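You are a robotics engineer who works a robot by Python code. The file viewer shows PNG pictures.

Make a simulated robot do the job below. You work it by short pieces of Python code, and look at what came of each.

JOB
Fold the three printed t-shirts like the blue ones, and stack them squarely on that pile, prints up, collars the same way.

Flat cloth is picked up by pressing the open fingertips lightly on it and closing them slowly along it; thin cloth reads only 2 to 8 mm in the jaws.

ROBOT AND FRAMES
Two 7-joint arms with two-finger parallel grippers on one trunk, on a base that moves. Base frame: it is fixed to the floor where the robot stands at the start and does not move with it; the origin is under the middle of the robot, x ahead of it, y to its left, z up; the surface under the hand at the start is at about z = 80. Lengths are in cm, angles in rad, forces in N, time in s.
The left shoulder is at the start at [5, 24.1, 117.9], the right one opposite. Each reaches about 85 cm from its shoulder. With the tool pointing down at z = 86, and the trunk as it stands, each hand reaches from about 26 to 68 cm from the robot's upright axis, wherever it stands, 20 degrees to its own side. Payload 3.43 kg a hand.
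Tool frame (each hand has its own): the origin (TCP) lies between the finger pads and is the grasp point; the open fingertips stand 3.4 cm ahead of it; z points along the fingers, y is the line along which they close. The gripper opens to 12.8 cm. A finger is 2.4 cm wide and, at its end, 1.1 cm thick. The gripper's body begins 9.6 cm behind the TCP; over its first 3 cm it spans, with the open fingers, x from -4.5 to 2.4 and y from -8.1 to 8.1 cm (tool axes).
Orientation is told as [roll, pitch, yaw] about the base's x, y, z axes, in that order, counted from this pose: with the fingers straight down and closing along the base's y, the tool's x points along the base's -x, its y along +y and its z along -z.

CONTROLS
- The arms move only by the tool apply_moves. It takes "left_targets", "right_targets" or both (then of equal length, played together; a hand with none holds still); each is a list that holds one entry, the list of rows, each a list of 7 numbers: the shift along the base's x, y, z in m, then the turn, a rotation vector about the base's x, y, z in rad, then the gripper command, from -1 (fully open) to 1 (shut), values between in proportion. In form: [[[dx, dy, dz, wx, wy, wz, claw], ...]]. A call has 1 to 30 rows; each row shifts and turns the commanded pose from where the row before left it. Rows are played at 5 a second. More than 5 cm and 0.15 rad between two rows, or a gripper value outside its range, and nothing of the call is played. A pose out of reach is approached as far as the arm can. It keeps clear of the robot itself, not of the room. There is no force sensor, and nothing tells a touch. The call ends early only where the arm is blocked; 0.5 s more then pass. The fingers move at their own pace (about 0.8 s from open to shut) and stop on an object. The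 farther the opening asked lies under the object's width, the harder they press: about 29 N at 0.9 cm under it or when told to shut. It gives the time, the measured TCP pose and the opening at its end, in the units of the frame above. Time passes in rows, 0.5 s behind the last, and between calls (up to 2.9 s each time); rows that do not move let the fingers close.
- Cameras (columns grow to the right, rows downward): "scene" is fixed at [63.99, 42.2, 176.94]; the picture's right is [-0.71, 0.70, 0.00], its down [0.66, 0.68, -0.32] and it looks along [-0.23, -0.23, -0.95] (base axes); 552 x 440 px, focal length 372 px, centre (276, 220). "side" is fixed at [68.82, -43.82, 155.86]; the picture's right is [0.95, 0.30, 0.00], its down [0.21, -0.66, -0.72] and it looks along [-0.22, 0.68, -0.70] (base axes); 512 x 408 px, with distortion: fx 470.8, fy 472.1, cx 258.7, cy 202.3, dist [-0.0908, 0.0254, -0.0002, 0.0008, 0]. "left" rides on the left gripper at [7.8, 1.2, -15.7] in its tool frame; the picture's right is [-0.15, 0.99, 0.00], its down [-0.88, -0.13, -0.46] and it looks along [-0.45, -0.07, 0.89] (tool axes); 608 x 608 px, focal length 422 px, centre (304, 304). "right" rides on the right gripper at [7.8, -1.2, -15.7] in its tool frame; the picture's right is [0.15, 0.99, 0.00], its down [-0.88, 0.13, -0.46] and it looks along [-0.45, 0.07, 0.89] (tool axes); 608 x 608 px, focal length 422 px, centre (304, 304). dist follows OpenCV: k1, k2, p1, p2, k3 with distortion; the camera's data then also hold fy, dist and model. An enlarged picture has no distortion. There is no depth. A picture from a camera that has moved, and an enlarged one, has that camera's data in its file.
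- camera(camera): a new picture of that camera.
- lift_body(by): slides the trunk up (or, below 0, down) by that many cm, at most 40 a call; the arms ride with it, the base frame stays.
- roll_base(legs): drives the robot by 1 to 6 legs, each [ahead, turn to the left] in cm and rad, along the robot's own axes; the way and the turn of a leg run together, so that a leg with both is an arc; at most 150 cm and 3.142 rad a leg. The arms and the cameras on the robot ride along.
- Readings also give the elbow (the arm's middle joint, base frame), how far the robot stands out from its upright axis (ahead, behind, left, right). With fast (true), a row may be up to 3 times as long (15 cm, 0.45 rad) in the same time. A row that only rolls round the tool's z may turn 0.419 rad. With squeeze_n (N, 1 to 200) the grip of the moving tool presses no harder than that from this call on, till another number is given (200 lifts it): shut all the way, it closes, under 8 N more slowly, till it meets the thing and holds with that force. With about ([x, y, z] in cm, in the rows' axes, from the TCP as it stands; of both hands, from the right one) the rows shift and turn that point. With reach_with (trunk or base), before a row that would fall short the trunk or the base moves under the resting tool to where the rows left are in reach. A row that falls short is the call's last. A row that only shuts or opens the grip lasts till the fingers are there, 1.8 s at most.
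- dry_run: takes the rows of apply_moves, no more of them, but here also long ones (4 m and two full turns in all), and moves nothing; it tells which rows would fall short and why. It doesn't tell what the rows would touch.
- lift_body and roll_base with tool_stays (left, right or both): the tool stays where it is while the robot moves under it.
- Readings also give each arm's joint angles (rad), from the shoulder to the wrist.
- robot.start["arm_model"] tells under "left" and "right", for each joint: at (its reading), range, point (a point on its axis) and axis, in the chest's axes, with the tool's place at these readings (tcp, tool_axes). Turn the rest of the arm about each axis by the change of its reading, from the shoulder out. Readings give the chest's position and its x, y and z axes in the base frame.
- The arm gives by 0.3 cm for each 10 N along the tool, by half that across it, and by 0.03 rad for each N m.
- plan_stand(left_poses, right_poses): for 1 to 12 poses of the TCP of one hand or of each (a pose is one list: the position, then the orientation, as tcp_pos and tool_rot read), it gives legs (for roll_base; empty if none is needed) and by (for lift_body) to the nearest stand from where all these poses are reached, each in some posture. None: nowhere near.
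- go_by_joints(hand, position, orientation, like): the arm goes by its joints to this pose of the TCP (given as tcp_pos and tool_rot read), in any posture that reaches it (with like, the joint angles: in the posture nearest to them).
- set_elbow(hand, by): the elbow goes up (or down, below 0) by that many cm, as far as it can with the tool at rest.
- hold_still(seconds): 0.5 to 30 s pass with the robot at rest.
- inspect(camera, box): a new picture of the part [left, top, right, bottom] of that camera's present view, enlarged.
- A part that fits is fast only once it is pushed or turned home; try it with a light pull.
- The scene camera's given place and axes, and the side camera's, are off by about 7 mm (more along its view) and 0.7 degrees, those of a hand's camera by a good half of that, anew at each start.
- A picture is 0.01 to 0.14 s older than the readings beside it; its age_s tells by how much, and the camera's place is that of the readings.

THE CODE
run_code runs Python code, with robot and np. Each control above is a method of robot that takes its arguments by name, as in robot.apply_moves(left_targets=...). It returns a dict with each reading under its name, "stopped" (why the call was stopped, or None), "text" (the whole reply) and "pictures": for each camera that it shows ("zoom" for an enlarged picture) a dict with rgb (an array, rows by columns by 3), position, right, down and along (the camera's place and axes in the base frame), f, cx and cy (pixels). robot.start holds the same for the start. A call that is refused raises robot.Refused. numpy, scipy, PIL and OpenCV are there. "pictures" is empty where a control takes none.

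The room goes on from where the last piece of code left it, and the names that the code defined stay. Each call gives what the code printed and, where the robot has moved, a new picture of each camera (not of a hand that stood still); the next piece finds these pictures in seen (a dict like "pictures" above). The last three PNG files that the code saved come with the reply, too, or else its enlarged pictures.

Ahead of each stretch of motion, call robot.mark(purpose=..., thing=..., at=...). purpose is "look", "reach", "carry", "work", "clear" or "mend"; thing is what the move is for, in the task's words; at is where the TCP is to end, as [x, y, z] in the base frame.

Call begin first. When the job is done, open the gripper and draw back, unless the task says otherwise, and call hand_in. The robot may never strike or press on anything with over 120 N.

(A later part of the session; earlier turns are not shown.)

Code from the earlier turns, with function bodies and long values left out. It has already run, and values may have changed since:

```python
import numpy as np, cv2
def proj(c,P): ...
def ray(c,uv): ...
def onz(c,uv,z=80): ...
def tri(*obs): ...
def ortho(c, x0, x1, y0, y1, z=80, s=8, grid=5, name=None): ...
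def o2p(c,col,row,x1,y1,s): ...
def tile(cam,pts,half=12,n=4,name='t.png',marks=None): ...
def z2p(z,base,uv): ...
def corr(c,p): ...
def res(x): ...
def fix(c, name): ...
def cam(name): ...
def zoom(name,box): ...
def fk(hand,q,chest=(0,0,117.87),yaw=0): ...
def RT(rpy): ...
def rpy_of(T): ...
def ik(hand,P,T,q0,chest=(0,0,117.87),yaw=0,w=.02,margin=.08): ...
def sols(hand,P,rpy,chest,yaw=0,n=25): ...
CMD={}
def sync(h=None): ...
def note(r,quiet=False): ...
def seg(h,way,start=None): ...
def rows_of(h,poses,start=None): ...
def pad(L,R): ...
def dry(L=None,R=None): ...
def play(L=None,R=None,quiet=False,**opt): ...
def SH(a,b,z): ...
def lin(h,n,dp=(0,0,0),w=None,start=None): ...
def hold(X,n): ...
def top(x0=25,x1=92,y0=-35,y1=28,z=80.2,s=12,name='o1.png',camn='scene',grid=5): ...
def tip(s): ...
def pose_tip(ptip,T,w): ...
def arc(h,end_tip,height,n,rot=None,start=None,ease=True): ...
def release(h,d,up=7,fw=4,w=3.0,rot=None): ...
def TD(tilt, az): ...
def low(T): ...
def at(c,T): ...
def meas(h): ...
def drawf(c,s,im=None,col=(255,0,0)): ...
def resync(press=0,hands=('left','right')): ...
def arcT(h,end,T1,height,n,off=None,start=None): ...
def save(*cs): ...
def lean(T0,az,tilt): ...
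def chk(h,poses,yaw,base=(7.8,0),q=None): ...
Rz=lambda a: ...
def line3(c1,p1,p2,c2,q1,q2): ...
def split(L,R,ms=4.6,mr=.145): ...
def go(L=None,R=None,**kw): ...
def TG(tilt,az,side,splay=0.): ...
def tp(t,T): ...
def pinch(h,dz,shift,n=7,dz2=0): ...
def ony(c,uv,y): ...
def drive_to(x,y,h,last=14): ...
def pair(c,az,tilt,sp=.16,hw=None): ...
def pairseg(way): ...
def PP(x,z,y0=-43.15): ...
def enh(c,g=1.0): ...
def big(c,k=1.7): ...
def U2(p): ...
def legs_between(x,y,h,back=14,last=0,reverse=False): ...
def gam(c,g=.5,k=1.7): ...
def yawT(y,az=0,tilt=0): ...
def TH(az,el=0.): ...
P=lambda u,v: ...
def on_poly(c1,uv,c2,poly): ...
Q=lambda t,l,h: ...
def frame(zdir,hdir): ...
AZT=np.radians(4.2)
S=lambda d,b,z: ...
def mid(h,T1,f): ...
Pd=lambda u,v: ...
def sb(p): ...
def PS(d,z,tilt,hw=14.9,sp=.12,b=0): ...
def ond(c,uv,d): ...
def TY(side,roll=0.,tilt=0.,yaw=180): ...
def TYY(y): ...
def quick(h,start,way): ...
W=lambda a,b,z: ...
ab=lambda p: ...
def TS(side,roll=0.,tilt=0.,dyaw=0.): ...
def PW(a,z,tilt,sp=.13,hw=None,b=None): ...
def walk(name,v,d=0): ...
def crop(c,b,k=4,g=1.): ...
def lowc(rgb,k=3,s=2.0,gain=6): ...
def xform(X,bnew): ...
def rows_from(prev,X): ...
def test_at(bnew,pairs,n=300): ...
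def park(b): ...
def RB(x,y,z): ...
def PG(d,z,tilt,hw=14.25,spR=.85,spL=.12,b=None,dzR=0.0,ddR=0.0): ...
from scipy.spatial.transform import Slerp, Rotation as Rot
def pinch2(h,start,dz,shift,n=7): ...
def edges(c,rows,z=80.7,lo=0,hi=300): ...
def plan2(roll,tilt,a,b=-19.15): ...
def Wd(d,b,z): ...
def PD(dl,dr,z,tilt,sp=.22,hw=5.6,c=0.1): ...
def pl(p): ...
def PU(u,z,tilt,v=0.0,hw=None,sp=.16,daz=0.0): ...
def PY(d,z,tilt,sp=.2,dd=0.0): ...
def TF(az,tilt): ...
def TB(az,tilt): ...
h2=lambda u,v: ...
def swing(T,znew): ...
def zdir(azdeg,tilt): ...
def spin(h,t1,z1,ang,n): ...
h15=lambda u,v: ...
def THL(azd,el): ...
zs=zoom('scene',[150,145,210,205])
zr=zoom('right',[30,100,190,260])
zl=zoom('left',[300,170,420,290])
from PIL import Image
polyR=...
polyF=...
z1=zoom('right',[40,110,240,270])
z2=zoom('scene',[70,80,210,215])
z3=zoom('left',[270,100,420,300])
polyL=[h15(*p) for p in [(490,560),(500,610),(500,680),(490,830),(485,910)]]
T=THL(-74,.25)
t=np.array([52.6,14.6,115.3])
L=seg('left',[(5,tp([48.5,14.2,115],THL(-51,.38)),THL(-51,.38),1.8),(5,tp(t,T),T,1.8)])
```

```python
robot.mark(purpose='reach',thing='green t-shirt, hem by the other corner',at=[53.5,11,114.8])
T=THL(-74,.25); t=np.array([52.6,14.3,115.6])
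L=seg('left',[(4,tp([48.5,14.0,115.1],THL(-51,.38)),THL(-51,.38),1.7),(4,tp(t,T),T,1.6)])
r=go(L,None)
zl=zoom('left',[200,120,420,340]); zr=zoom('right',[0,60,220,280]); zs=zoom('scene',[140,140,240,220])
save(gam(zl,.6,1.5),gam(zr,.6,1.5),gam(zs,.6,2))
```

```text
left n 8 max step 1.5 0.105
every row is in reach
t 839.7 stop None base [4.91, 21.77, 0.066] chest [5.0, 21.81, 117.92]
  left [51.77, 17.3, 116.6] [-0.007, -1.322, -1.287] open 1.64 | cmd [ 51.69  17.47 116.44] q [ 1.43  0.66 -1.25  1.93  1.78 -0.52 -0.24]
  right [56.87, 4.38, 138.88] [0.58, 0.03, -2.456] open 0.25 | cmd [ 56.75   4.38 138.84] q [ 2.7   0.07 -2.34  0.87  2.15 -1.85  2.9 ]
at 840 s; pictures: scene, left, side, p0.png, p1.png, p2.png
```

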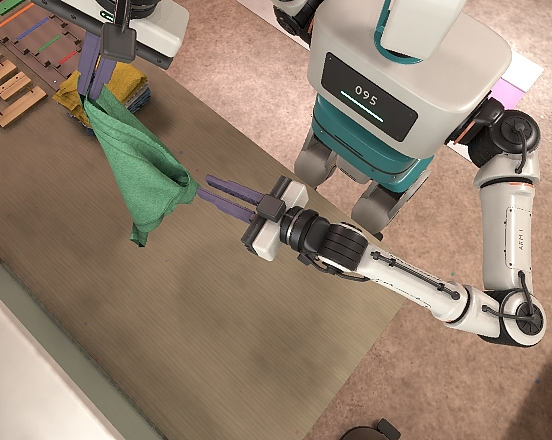

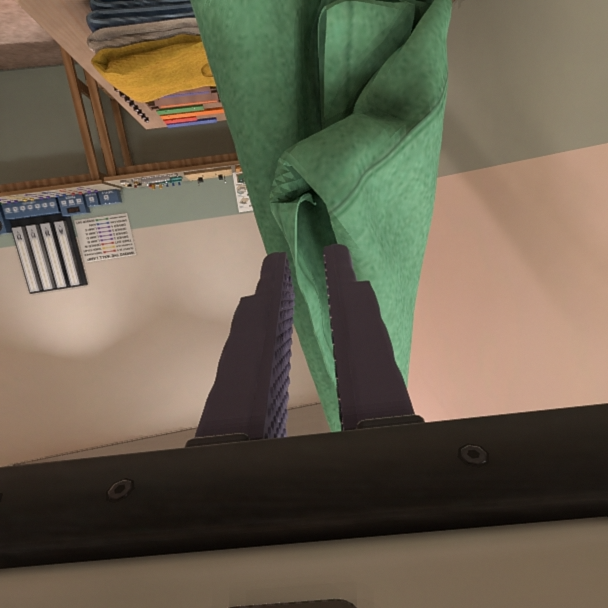

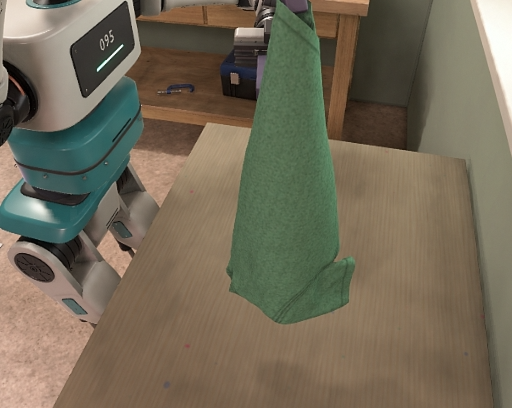

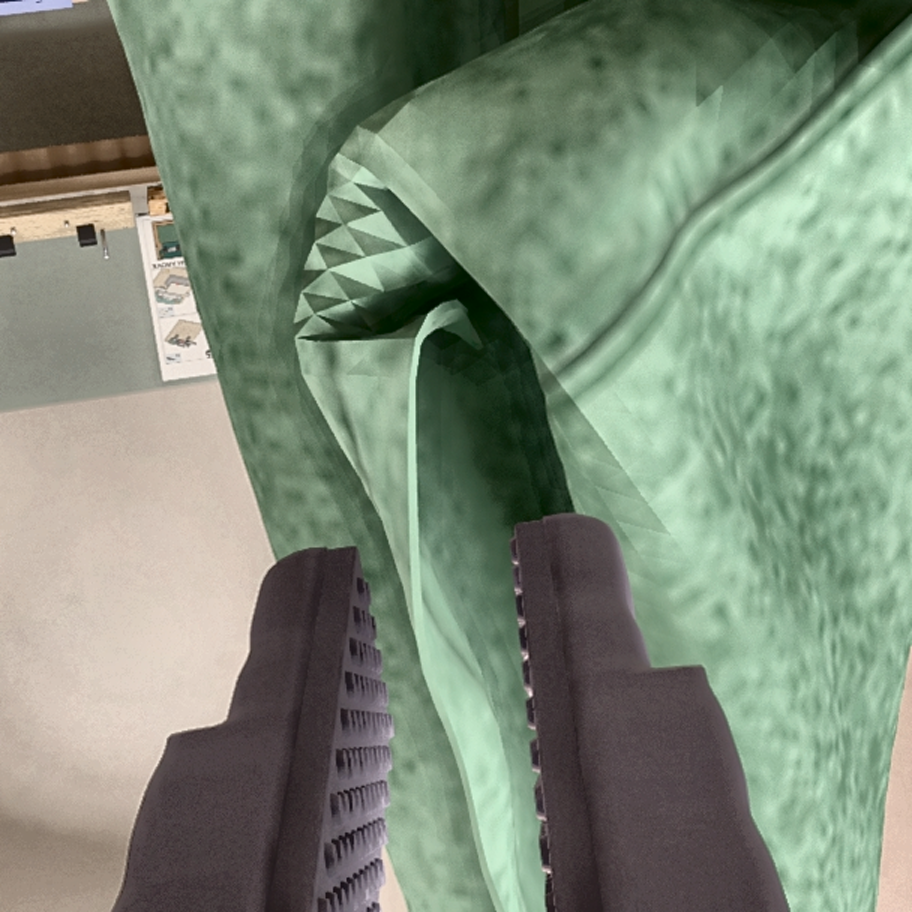

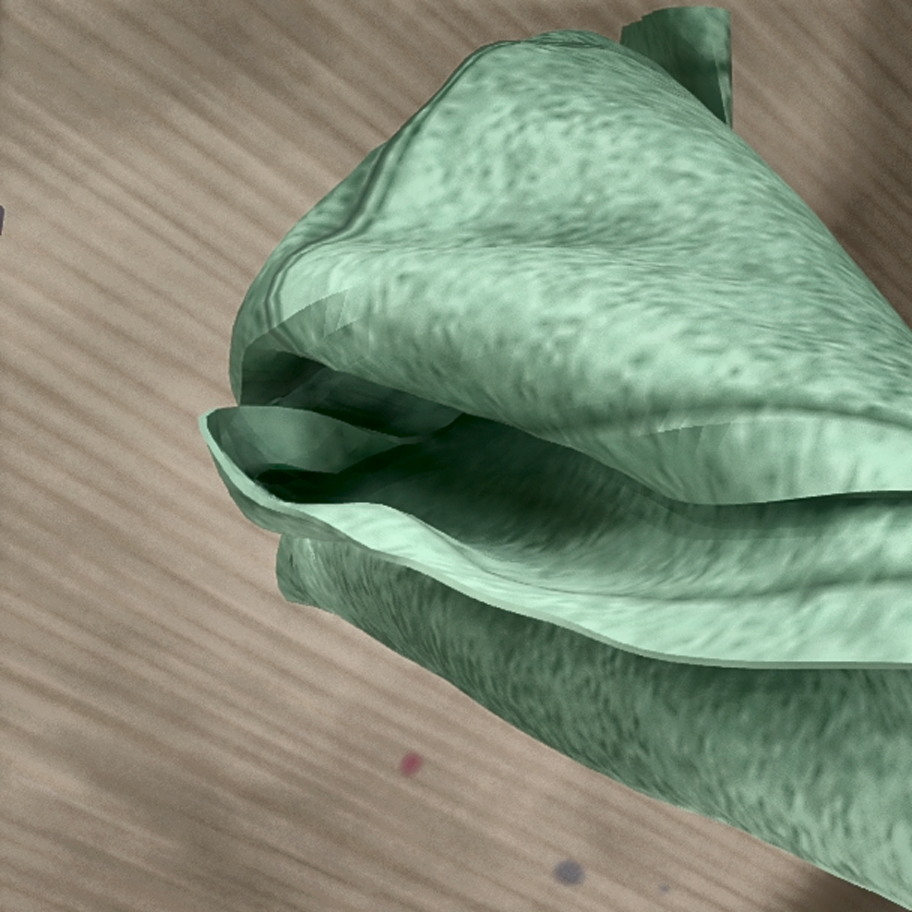

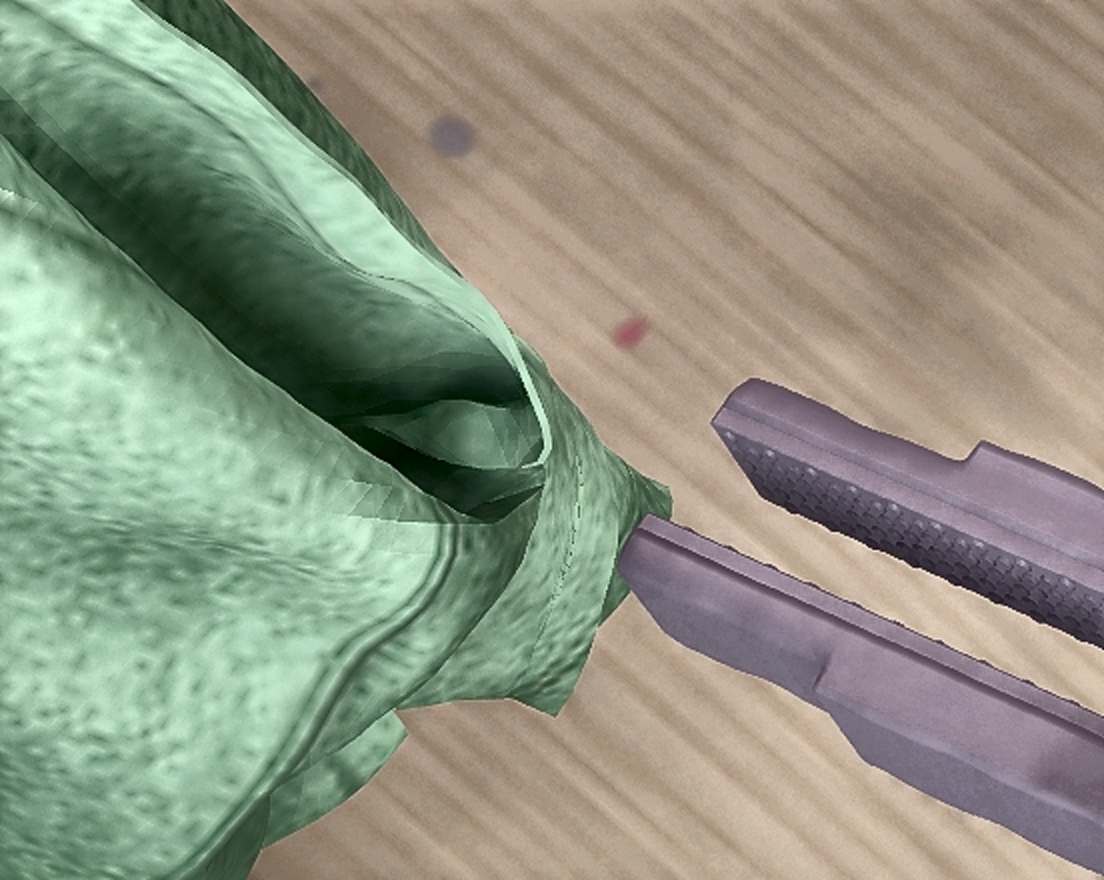

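```python
m=meas('left'); tl=lambda p:((np.array(p)-tip(m))@m['T']).round(2)
polyR=[h15(*p) for p in [(600,640),(480,603),(380,552),(290,512),(250,490),(220,450),(203,420),(215,408),(260,406)]]
for uv in [(440,310),(418,350),(413,450),(415,600),(428,680)]:
    d,p,q=on_poly(zl,h15(*uv),zr,polyR); print(uv,round(d,1),p.round(2),tl(p),(q*1.5).round(),(proj(zs,[p])[0]*2).round())
p,e=tri((zl,h15(548,385)),(zr,h15(283,338)),(zs,h2(440,520))); print('seam at fold',p.round(2),e,tl(p))
p,e=tri((zl,h15(298,342)),(zr,h15(255,520))); print('back bulge',p.round(2),e,tl(p))
```

```text
(440, 310) 0.2 [ 54.23   9.48 112.03] [2.41 0.24 5.67] [259. 406.] [493. 469.]
(418, 350) 0.2 [ 53.71  10.08 112.52] [ 2.11 -0.1   4.85] [213. 410.] [533. 461.]
(413, 450) 0.2 [ 53.44  10.12 113.81] [ 0.89 -0.35  4.42] [210. 432.] [531. 419.]
(415, 600) 0.2 [ 54.26   4.92 116.5 ] [-3.   -0.99  8.82] [520. 615.] [255. 171.]
(428, 680) 0.2 [ 53.41   9.08 117.14] [-2.58 -0.67  4.56] [290. 512.] [449. 286.]
seam at fold [ 55.55  10.1  113.19] [0.11, 0.03, 0.11] [1.34 1.67 5.15]
back bulge [ 52.41   8.36 112.16] [0.01, 0.01] [ 2.15 -1.82  6.2 ]
at 840 s; pictures: none, as the robot has not moved
```

```python
zl2=zoom('left',[200,120,420,340]); zr2=zoom('right',[0,60,220,280])
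save(gam(zl2,.6,1.5),gam(zr2,.6,1.5))
```

```text
at 841 s; pictures: p0.png, p1.png
```

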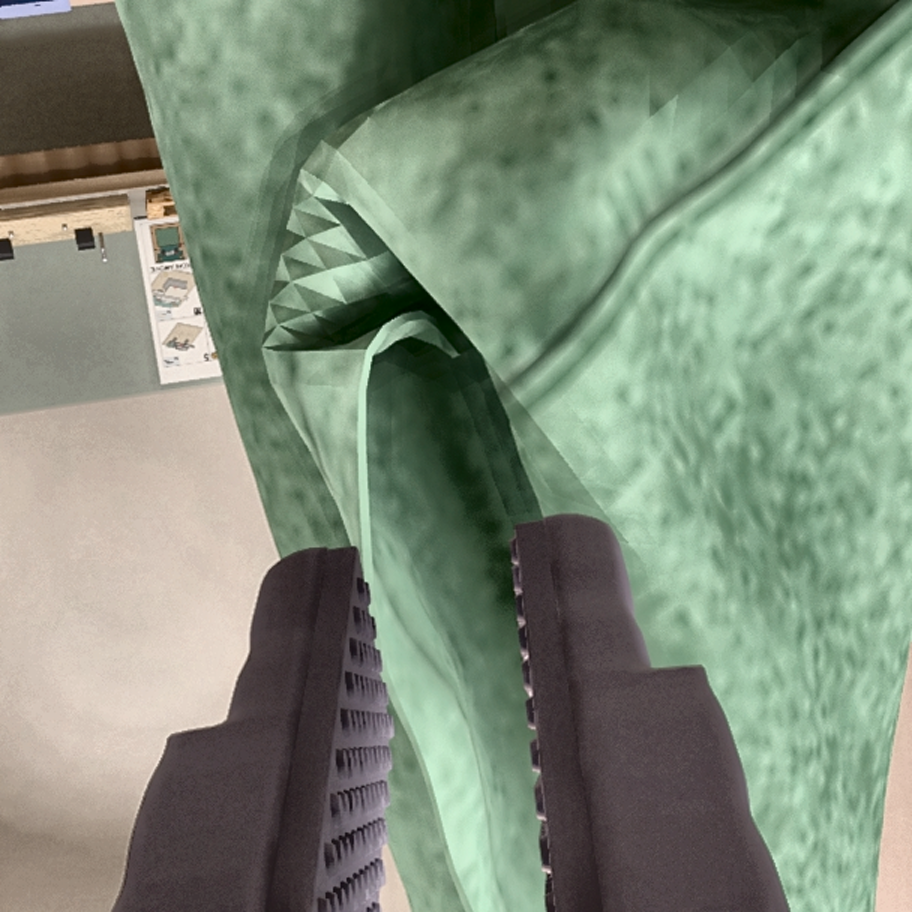

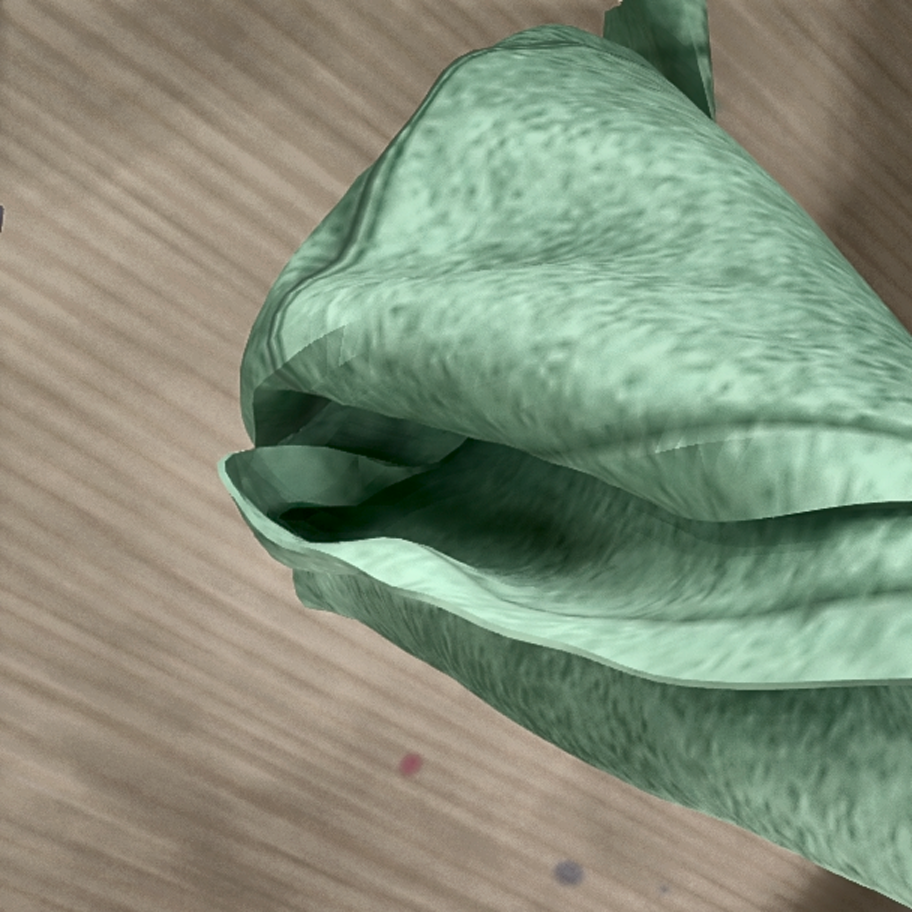

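```python
ims=[]
for i in range(4):
    note(robot.hold_still(seconds=1.3),quiet=True); z=zoom('left',[200,120,420,340]); ims.append(z['rgb'][100:450,130:430])
Image.fromarray(np.hstack(ims)).save('a.png')
zl2=zoom('left',[200,120,420,340]); zr2=zoom('right',[0,60,220,280])
save(gam(zl2,.6,1.5),gam(zr2,.6,1.5))
```

```text
at 846 s; pictures: scene, side, a.png, p0.png, p1.png
```

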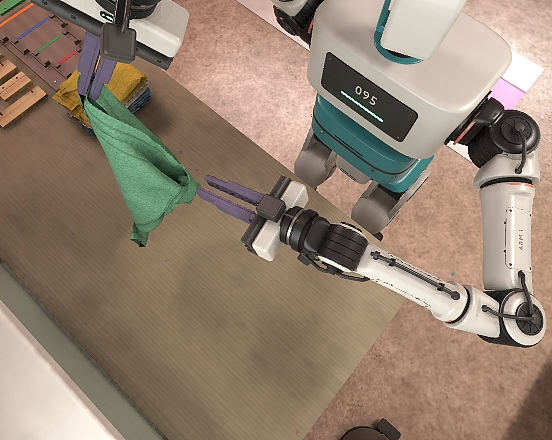

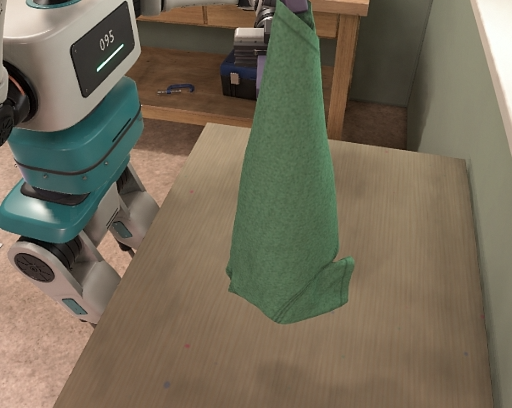

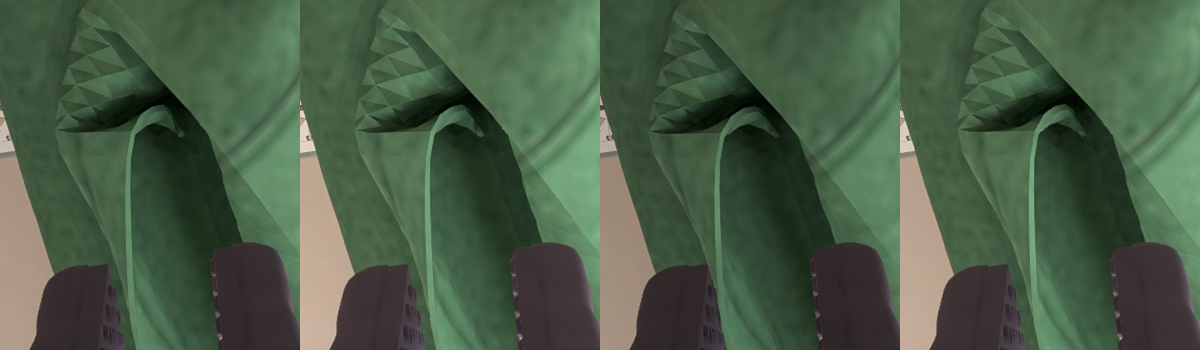

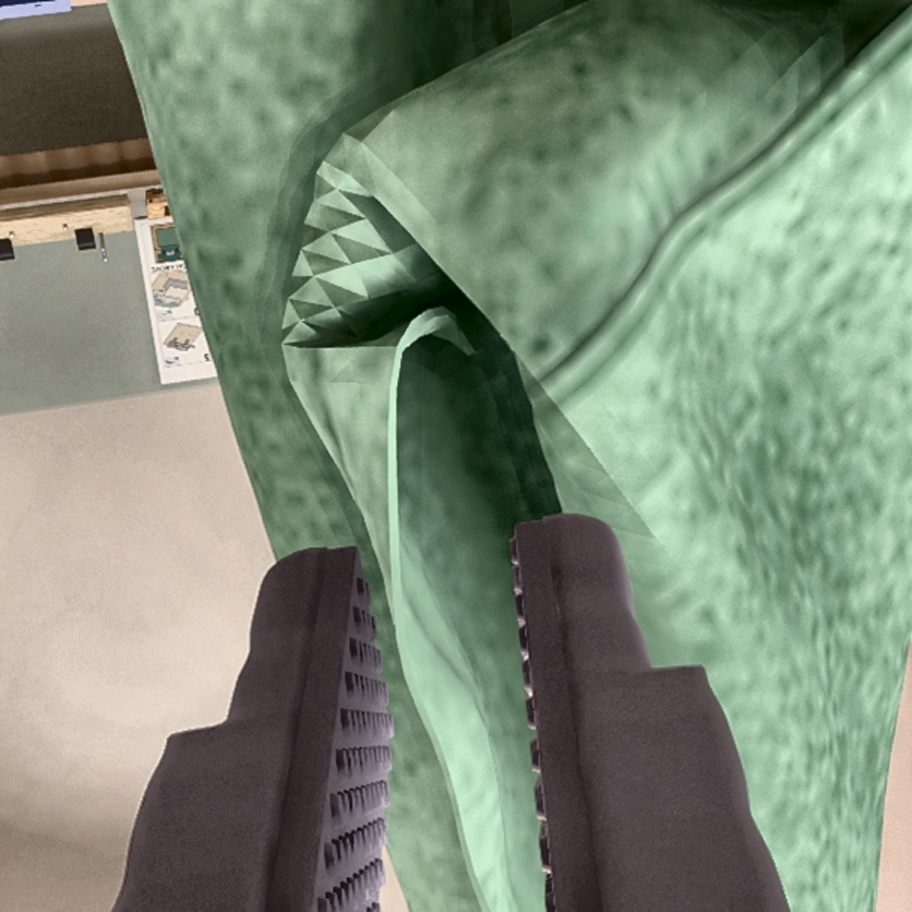

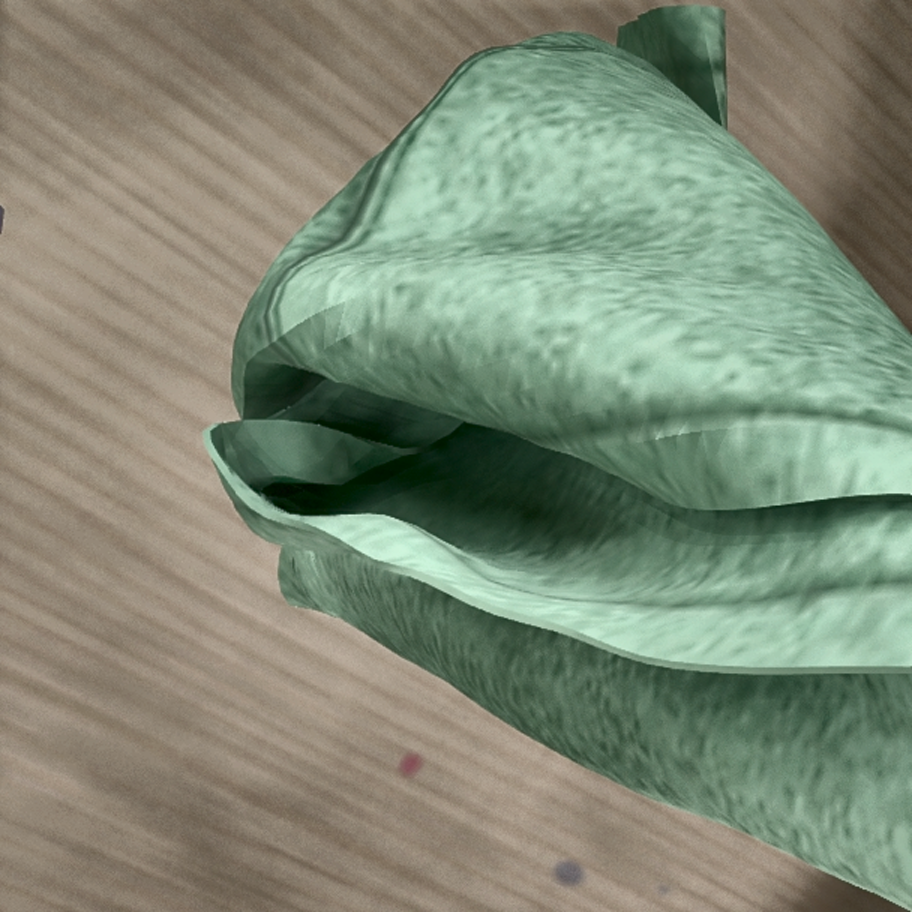

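```python
m=meas('left'); T=CMD['left']['T']; p0=CMD['left']['p']
p1=p0+T@np.array([.3,-.85,3.0]); p2=p0+T@np.array([.35,-.85,6.9])
robot.mark(purpose='reach',thing='green t-shirt, hem by the other corner',at=p2.round(1).tolist())
L=seg('left',[(3,p1,T,1.6),(5,p2,T,1.6)])
r=go(L,None)
zl=zoom('left',[200,140,420,360]); zr=zoom('right',[0,60,220,280]); zs=zoom('scene',[140,140,240,220])
save(gam(zl,.6,1.5),gam(zr,.6,1.5),gam(zs,.6,2))
```

```text
left n 8 max step 1.13 0.0
every row is in reach
t 847.9 stop None base [4.91, 21.77, 0.066] chest [5.0, 21.81, 117.93]
  left [52.83, 10.8, 114.39] [-0.002, -1.319, -1.294] open 1.64 | cmd [ 52.69  10.89 114.39] q [ 1.46  0.48 -1.37  1.83  1.58 -0.42 -0.06]
  right [56.86, 4.39, 138.88] [0.58, 0.03, -2.456] open 0.25 | cmd [ 56.75   4.38 138.84] q [ 2.7   0.07 -2.34  0.87  2.15 -1.85  2.9 ]
at 848 s; pictures: scene, left, side, p0.png, p1.png, p2.png
```

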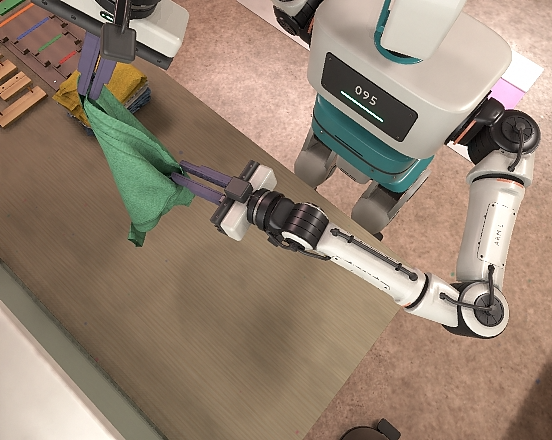

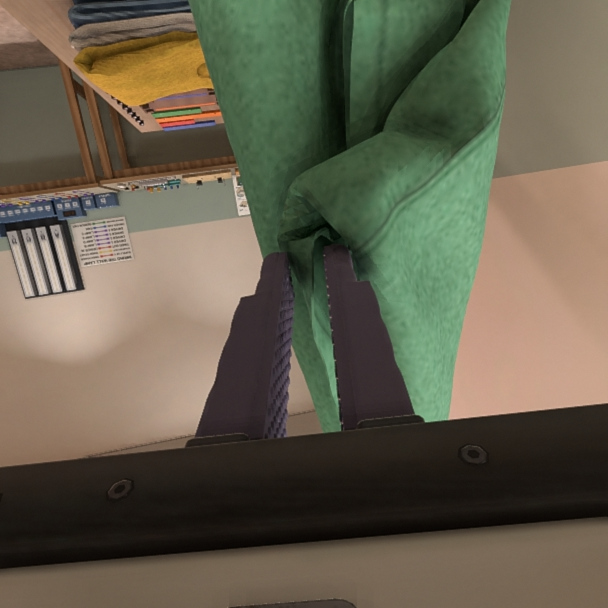

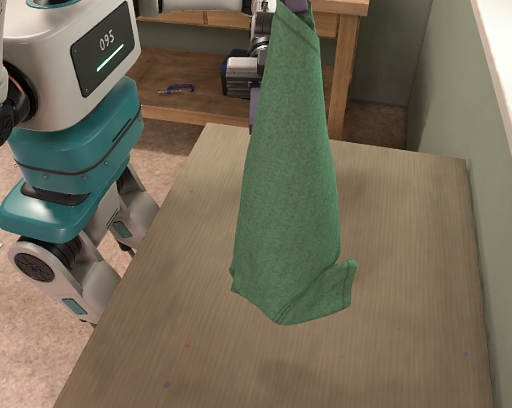

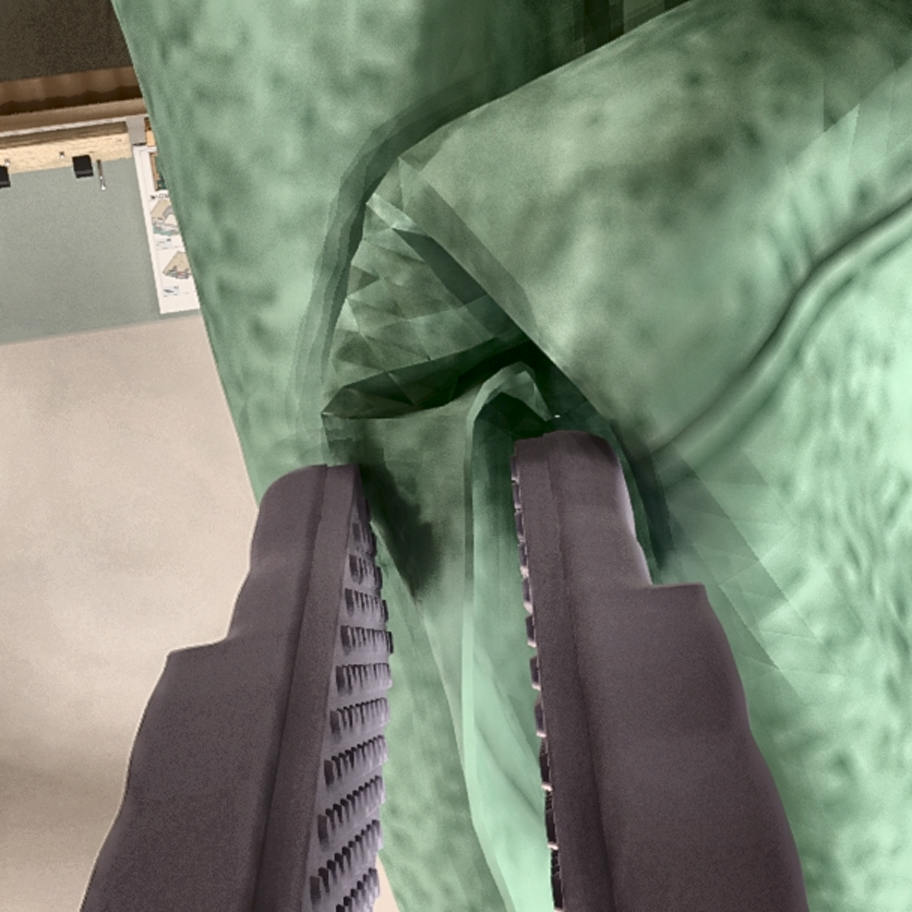

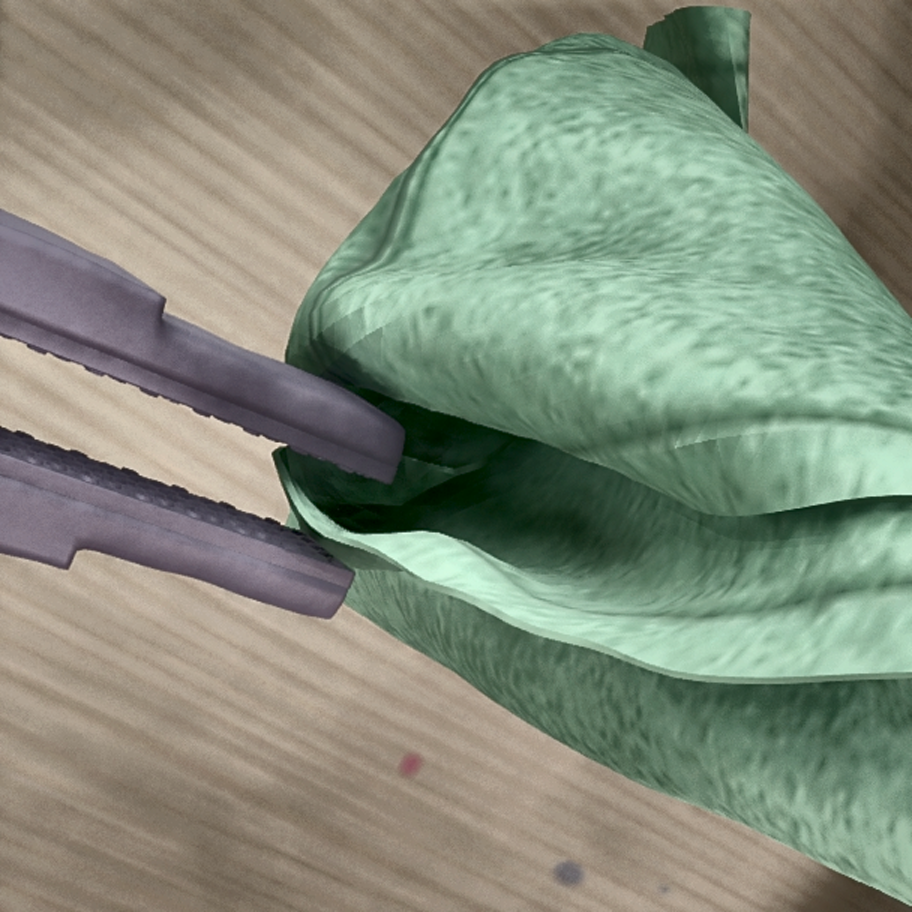

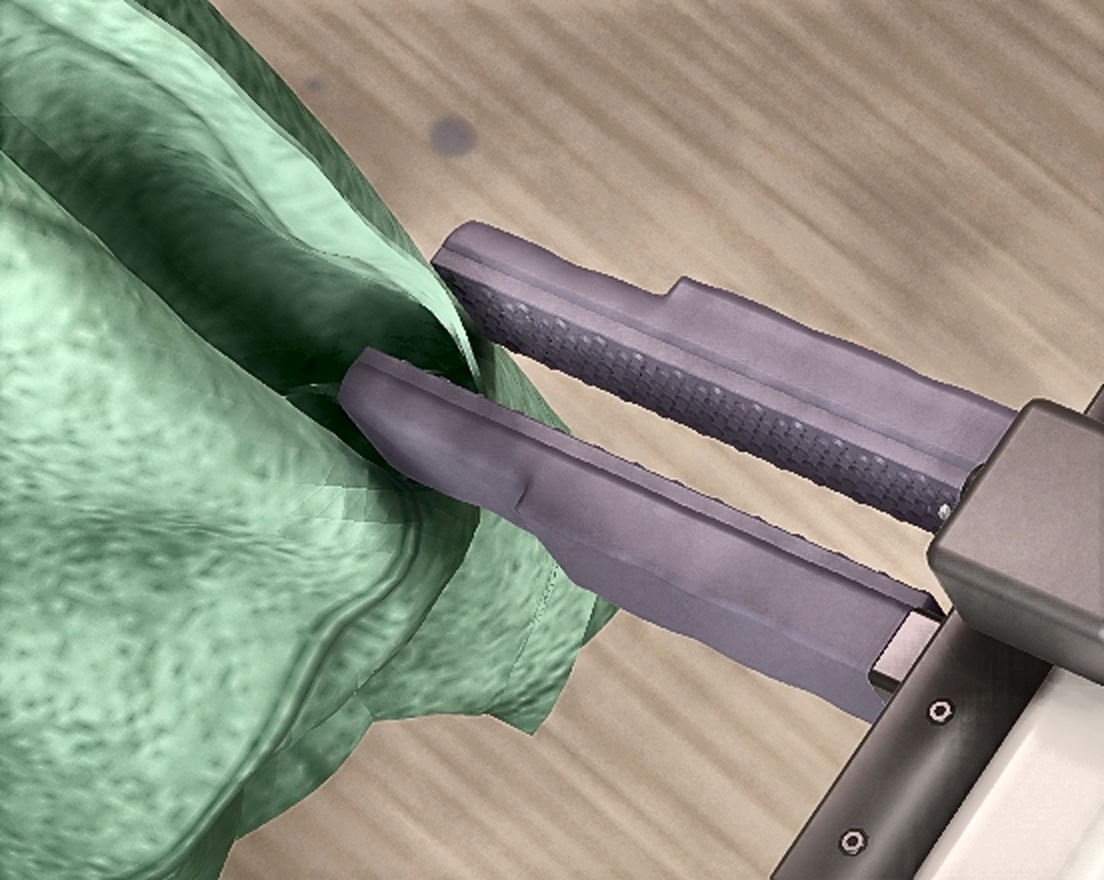

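```python
T=CMD['left']['T']; p0=CMD['left']['p']
p1=p0+T@np.array([.1,-.55,.5]); p2=p0+T@np.array([.15,-.65,1.1])
L=seg('left',[(2,p1,T,1.6),(2,p2,T,1.5),(3,p2,T,0)]); L=hold(L,2)
r=go(L,None)
zl=zoom('left',[200,140,420,360]); zr=zoom('right',[0,60,220,280]); zs=zoom('scene',[140,140,240,220])
save(gam(zl,.6,1.5),gam(zr,.6,1.5),gam(zs,.6,2))
```

```text
left n 9 max step 0.43 0.0
every row is in reach
t 851.6 stop None base [4.91, 21.77, 0.066] chest [5.16, 21.81, 117.51]
  left [52.42, 9.67, 114.08] [-0.008, -1.321, -1.288] open 0.19 | cmd [ 52.35   9.72 113.98] q [ 1.5   0.45 -1.41  1.82  1.54 -0.39  0.  ]
  right [56.87, 4.38, 138.88] [0.58, 0.03, -2.456] open 0.25 | cmd [ 56.75   4.38 138.84] q [ 2.7   0.06 -2.34  0.85  2.15 -1.86  2.89]
at 852 s; pictures: scene, left, side, p0.png, p1.png, p2.png
```

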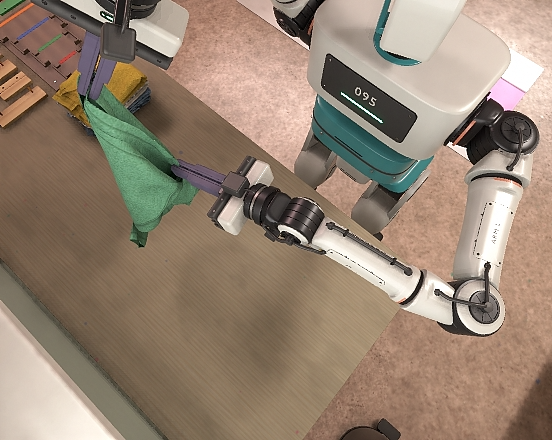

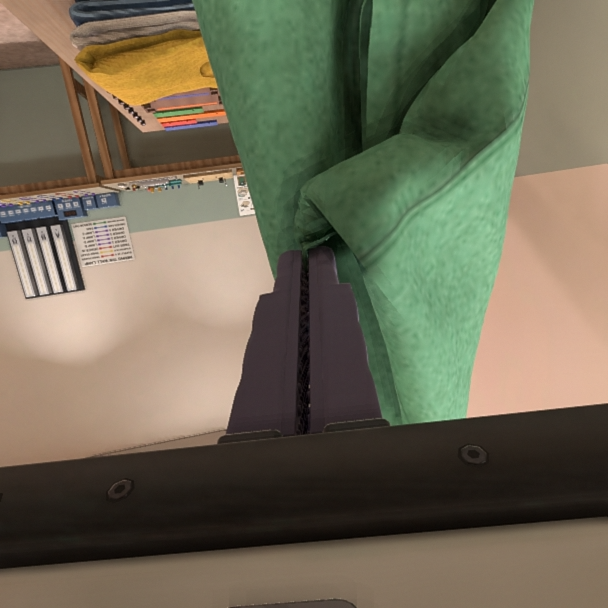

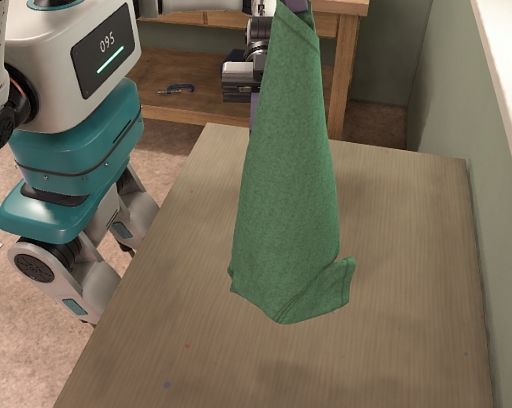

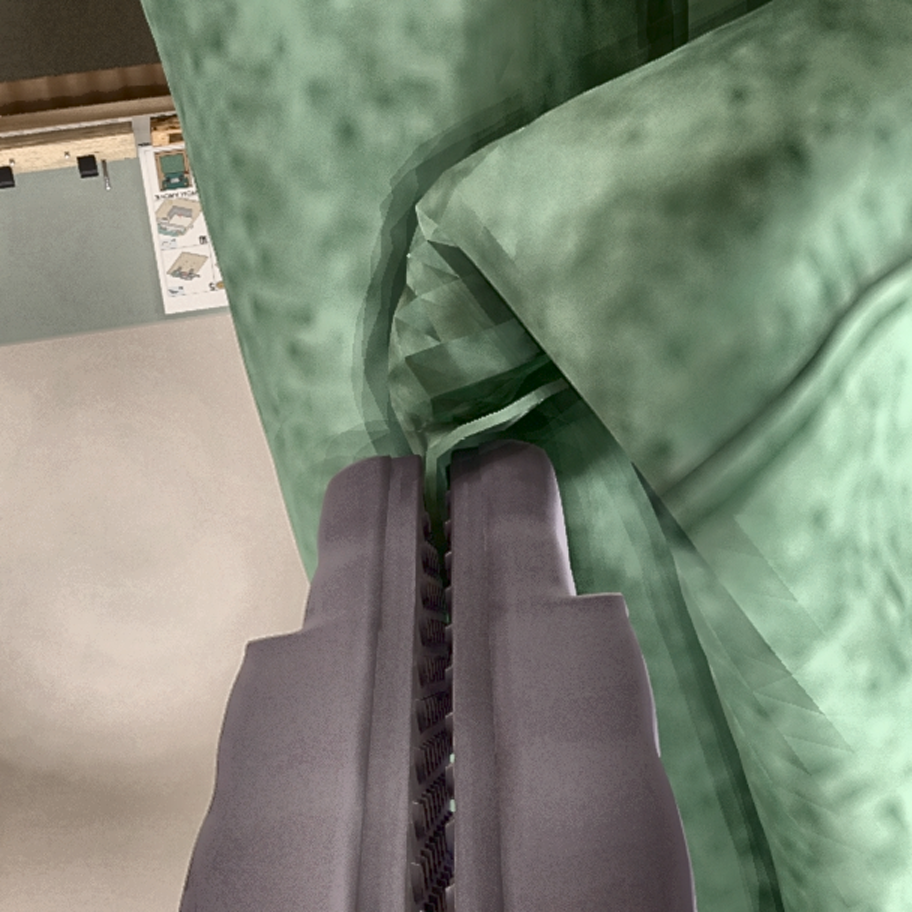

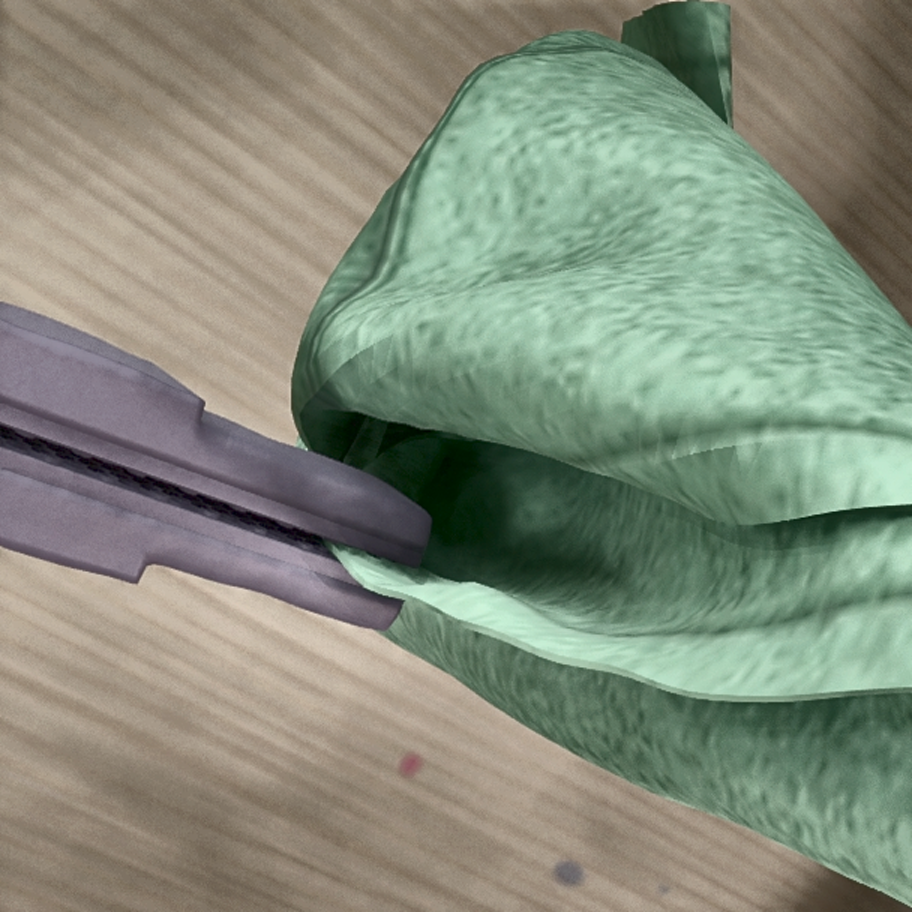

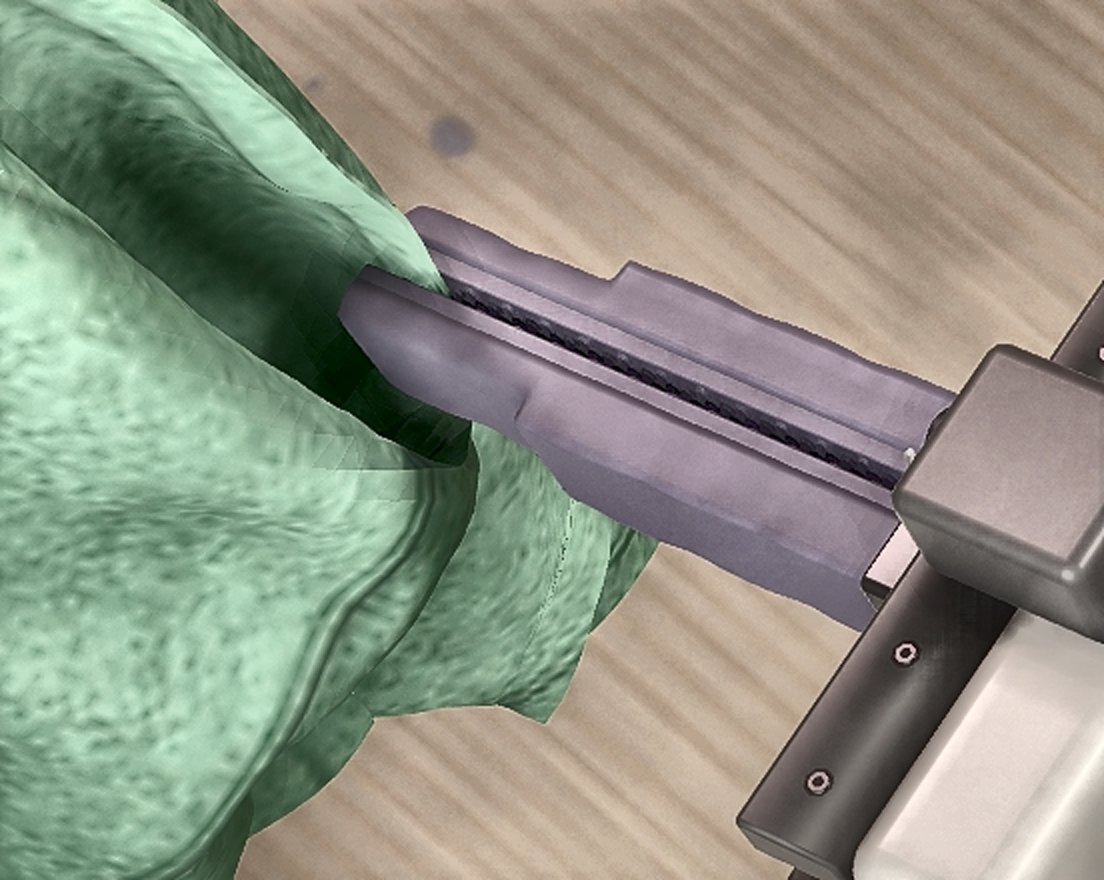

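```python
CMD['left']['w']=0; CMD['right']['w']=0
TRt=TG(.3,AZT,-1,0.0)
T0=CMD['right']['T']; Tsw=swing(T0,TRt[:,2]); rv=Rot.from_matrix(Tsw.T@TRt).as_rotvec(); ang=(-rv[2])%(2*np.pi); print(np.degrees(ang))
n=40
R=spin('right',[49,6,137],TRt[:,2],ang,n)
TLm=TG(.2,AZT,1,.85)
L=seg('left',[(20,tp([50.5,14,116.5],THL(-80,.45)),THL(-80,.45),0),(20,tp([48,22,121.5],TLm),TLm,0)])
print([round(float(np.linalg.norm(tip(a)-tip(b))),1) for a,b in zip(L,R)][::3])
L2,R2=split(L,R); print(dry(L2,R2))
```

```text
231.63783723531398
[23.6, 23.4, 23.2, 23.0, 22.8, 22.6, 22.4, 22.3, 22.1, 22.1, 22.0, 22.0, 22.1, 22.3]
left n 40 max step 0.52 0.017
right n 40 max step 0.3 0.136
every row is in reach
True
at 852 s; pictures: scene, side
```

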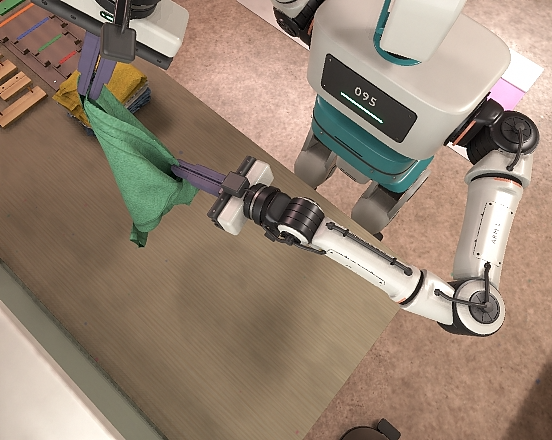

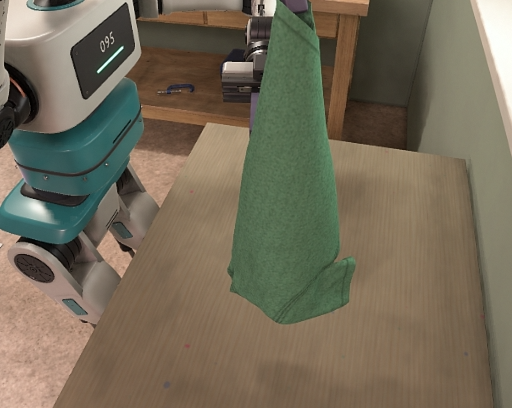

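```python
robot.mark(purpose='work',thing='green t-shirt, spread the hem',at=R[-1]['p'].round(1).tolist())
r=play(L2,R2)
zl=zoom('left',[150,60,470,380]); zr=zoom('right',[150,60,470,380])
cs=cam('scene'); uv=proj(cs,[tip(meas('left')),tip(meas('right'))]); print(uv)
zs=zoom('scene',[uv[:,0].min()-50,uv[:,1].min()-30,uv[:,0].max()+50,uv[:,1].max()+70])
save(gam(zl,.6,1.5),gam(zr,.6,1.5),gam(zs,.6,2))
```

```text
t 860.8 stop None base [4.91, 21.77, 0.066] chest [5.11, 21.72, 117.74]
  left [47.47, 24.42, 123.8] [0.287, -0.822, -1.71] open 0.19 | cmd [ 47.37  24.51 123.7 ] q [ 1.83  0.67 -1.18  1.8   2.04 -1.19 -0.39]
  right [47.97, 6.09, 140.34] [-0.3, -0.004, 1.644] open 0.25 | cmd [ 48.     5.93 140.25] q [ 2.66  0.42 -1.78  1.08  2.17 -2.01 -0.85]
[[251.19 184.23]
 [159.08  59.35]]
at 861 s; pictures: scene, right, left, side, p0.png, p1.png, p2.png
```

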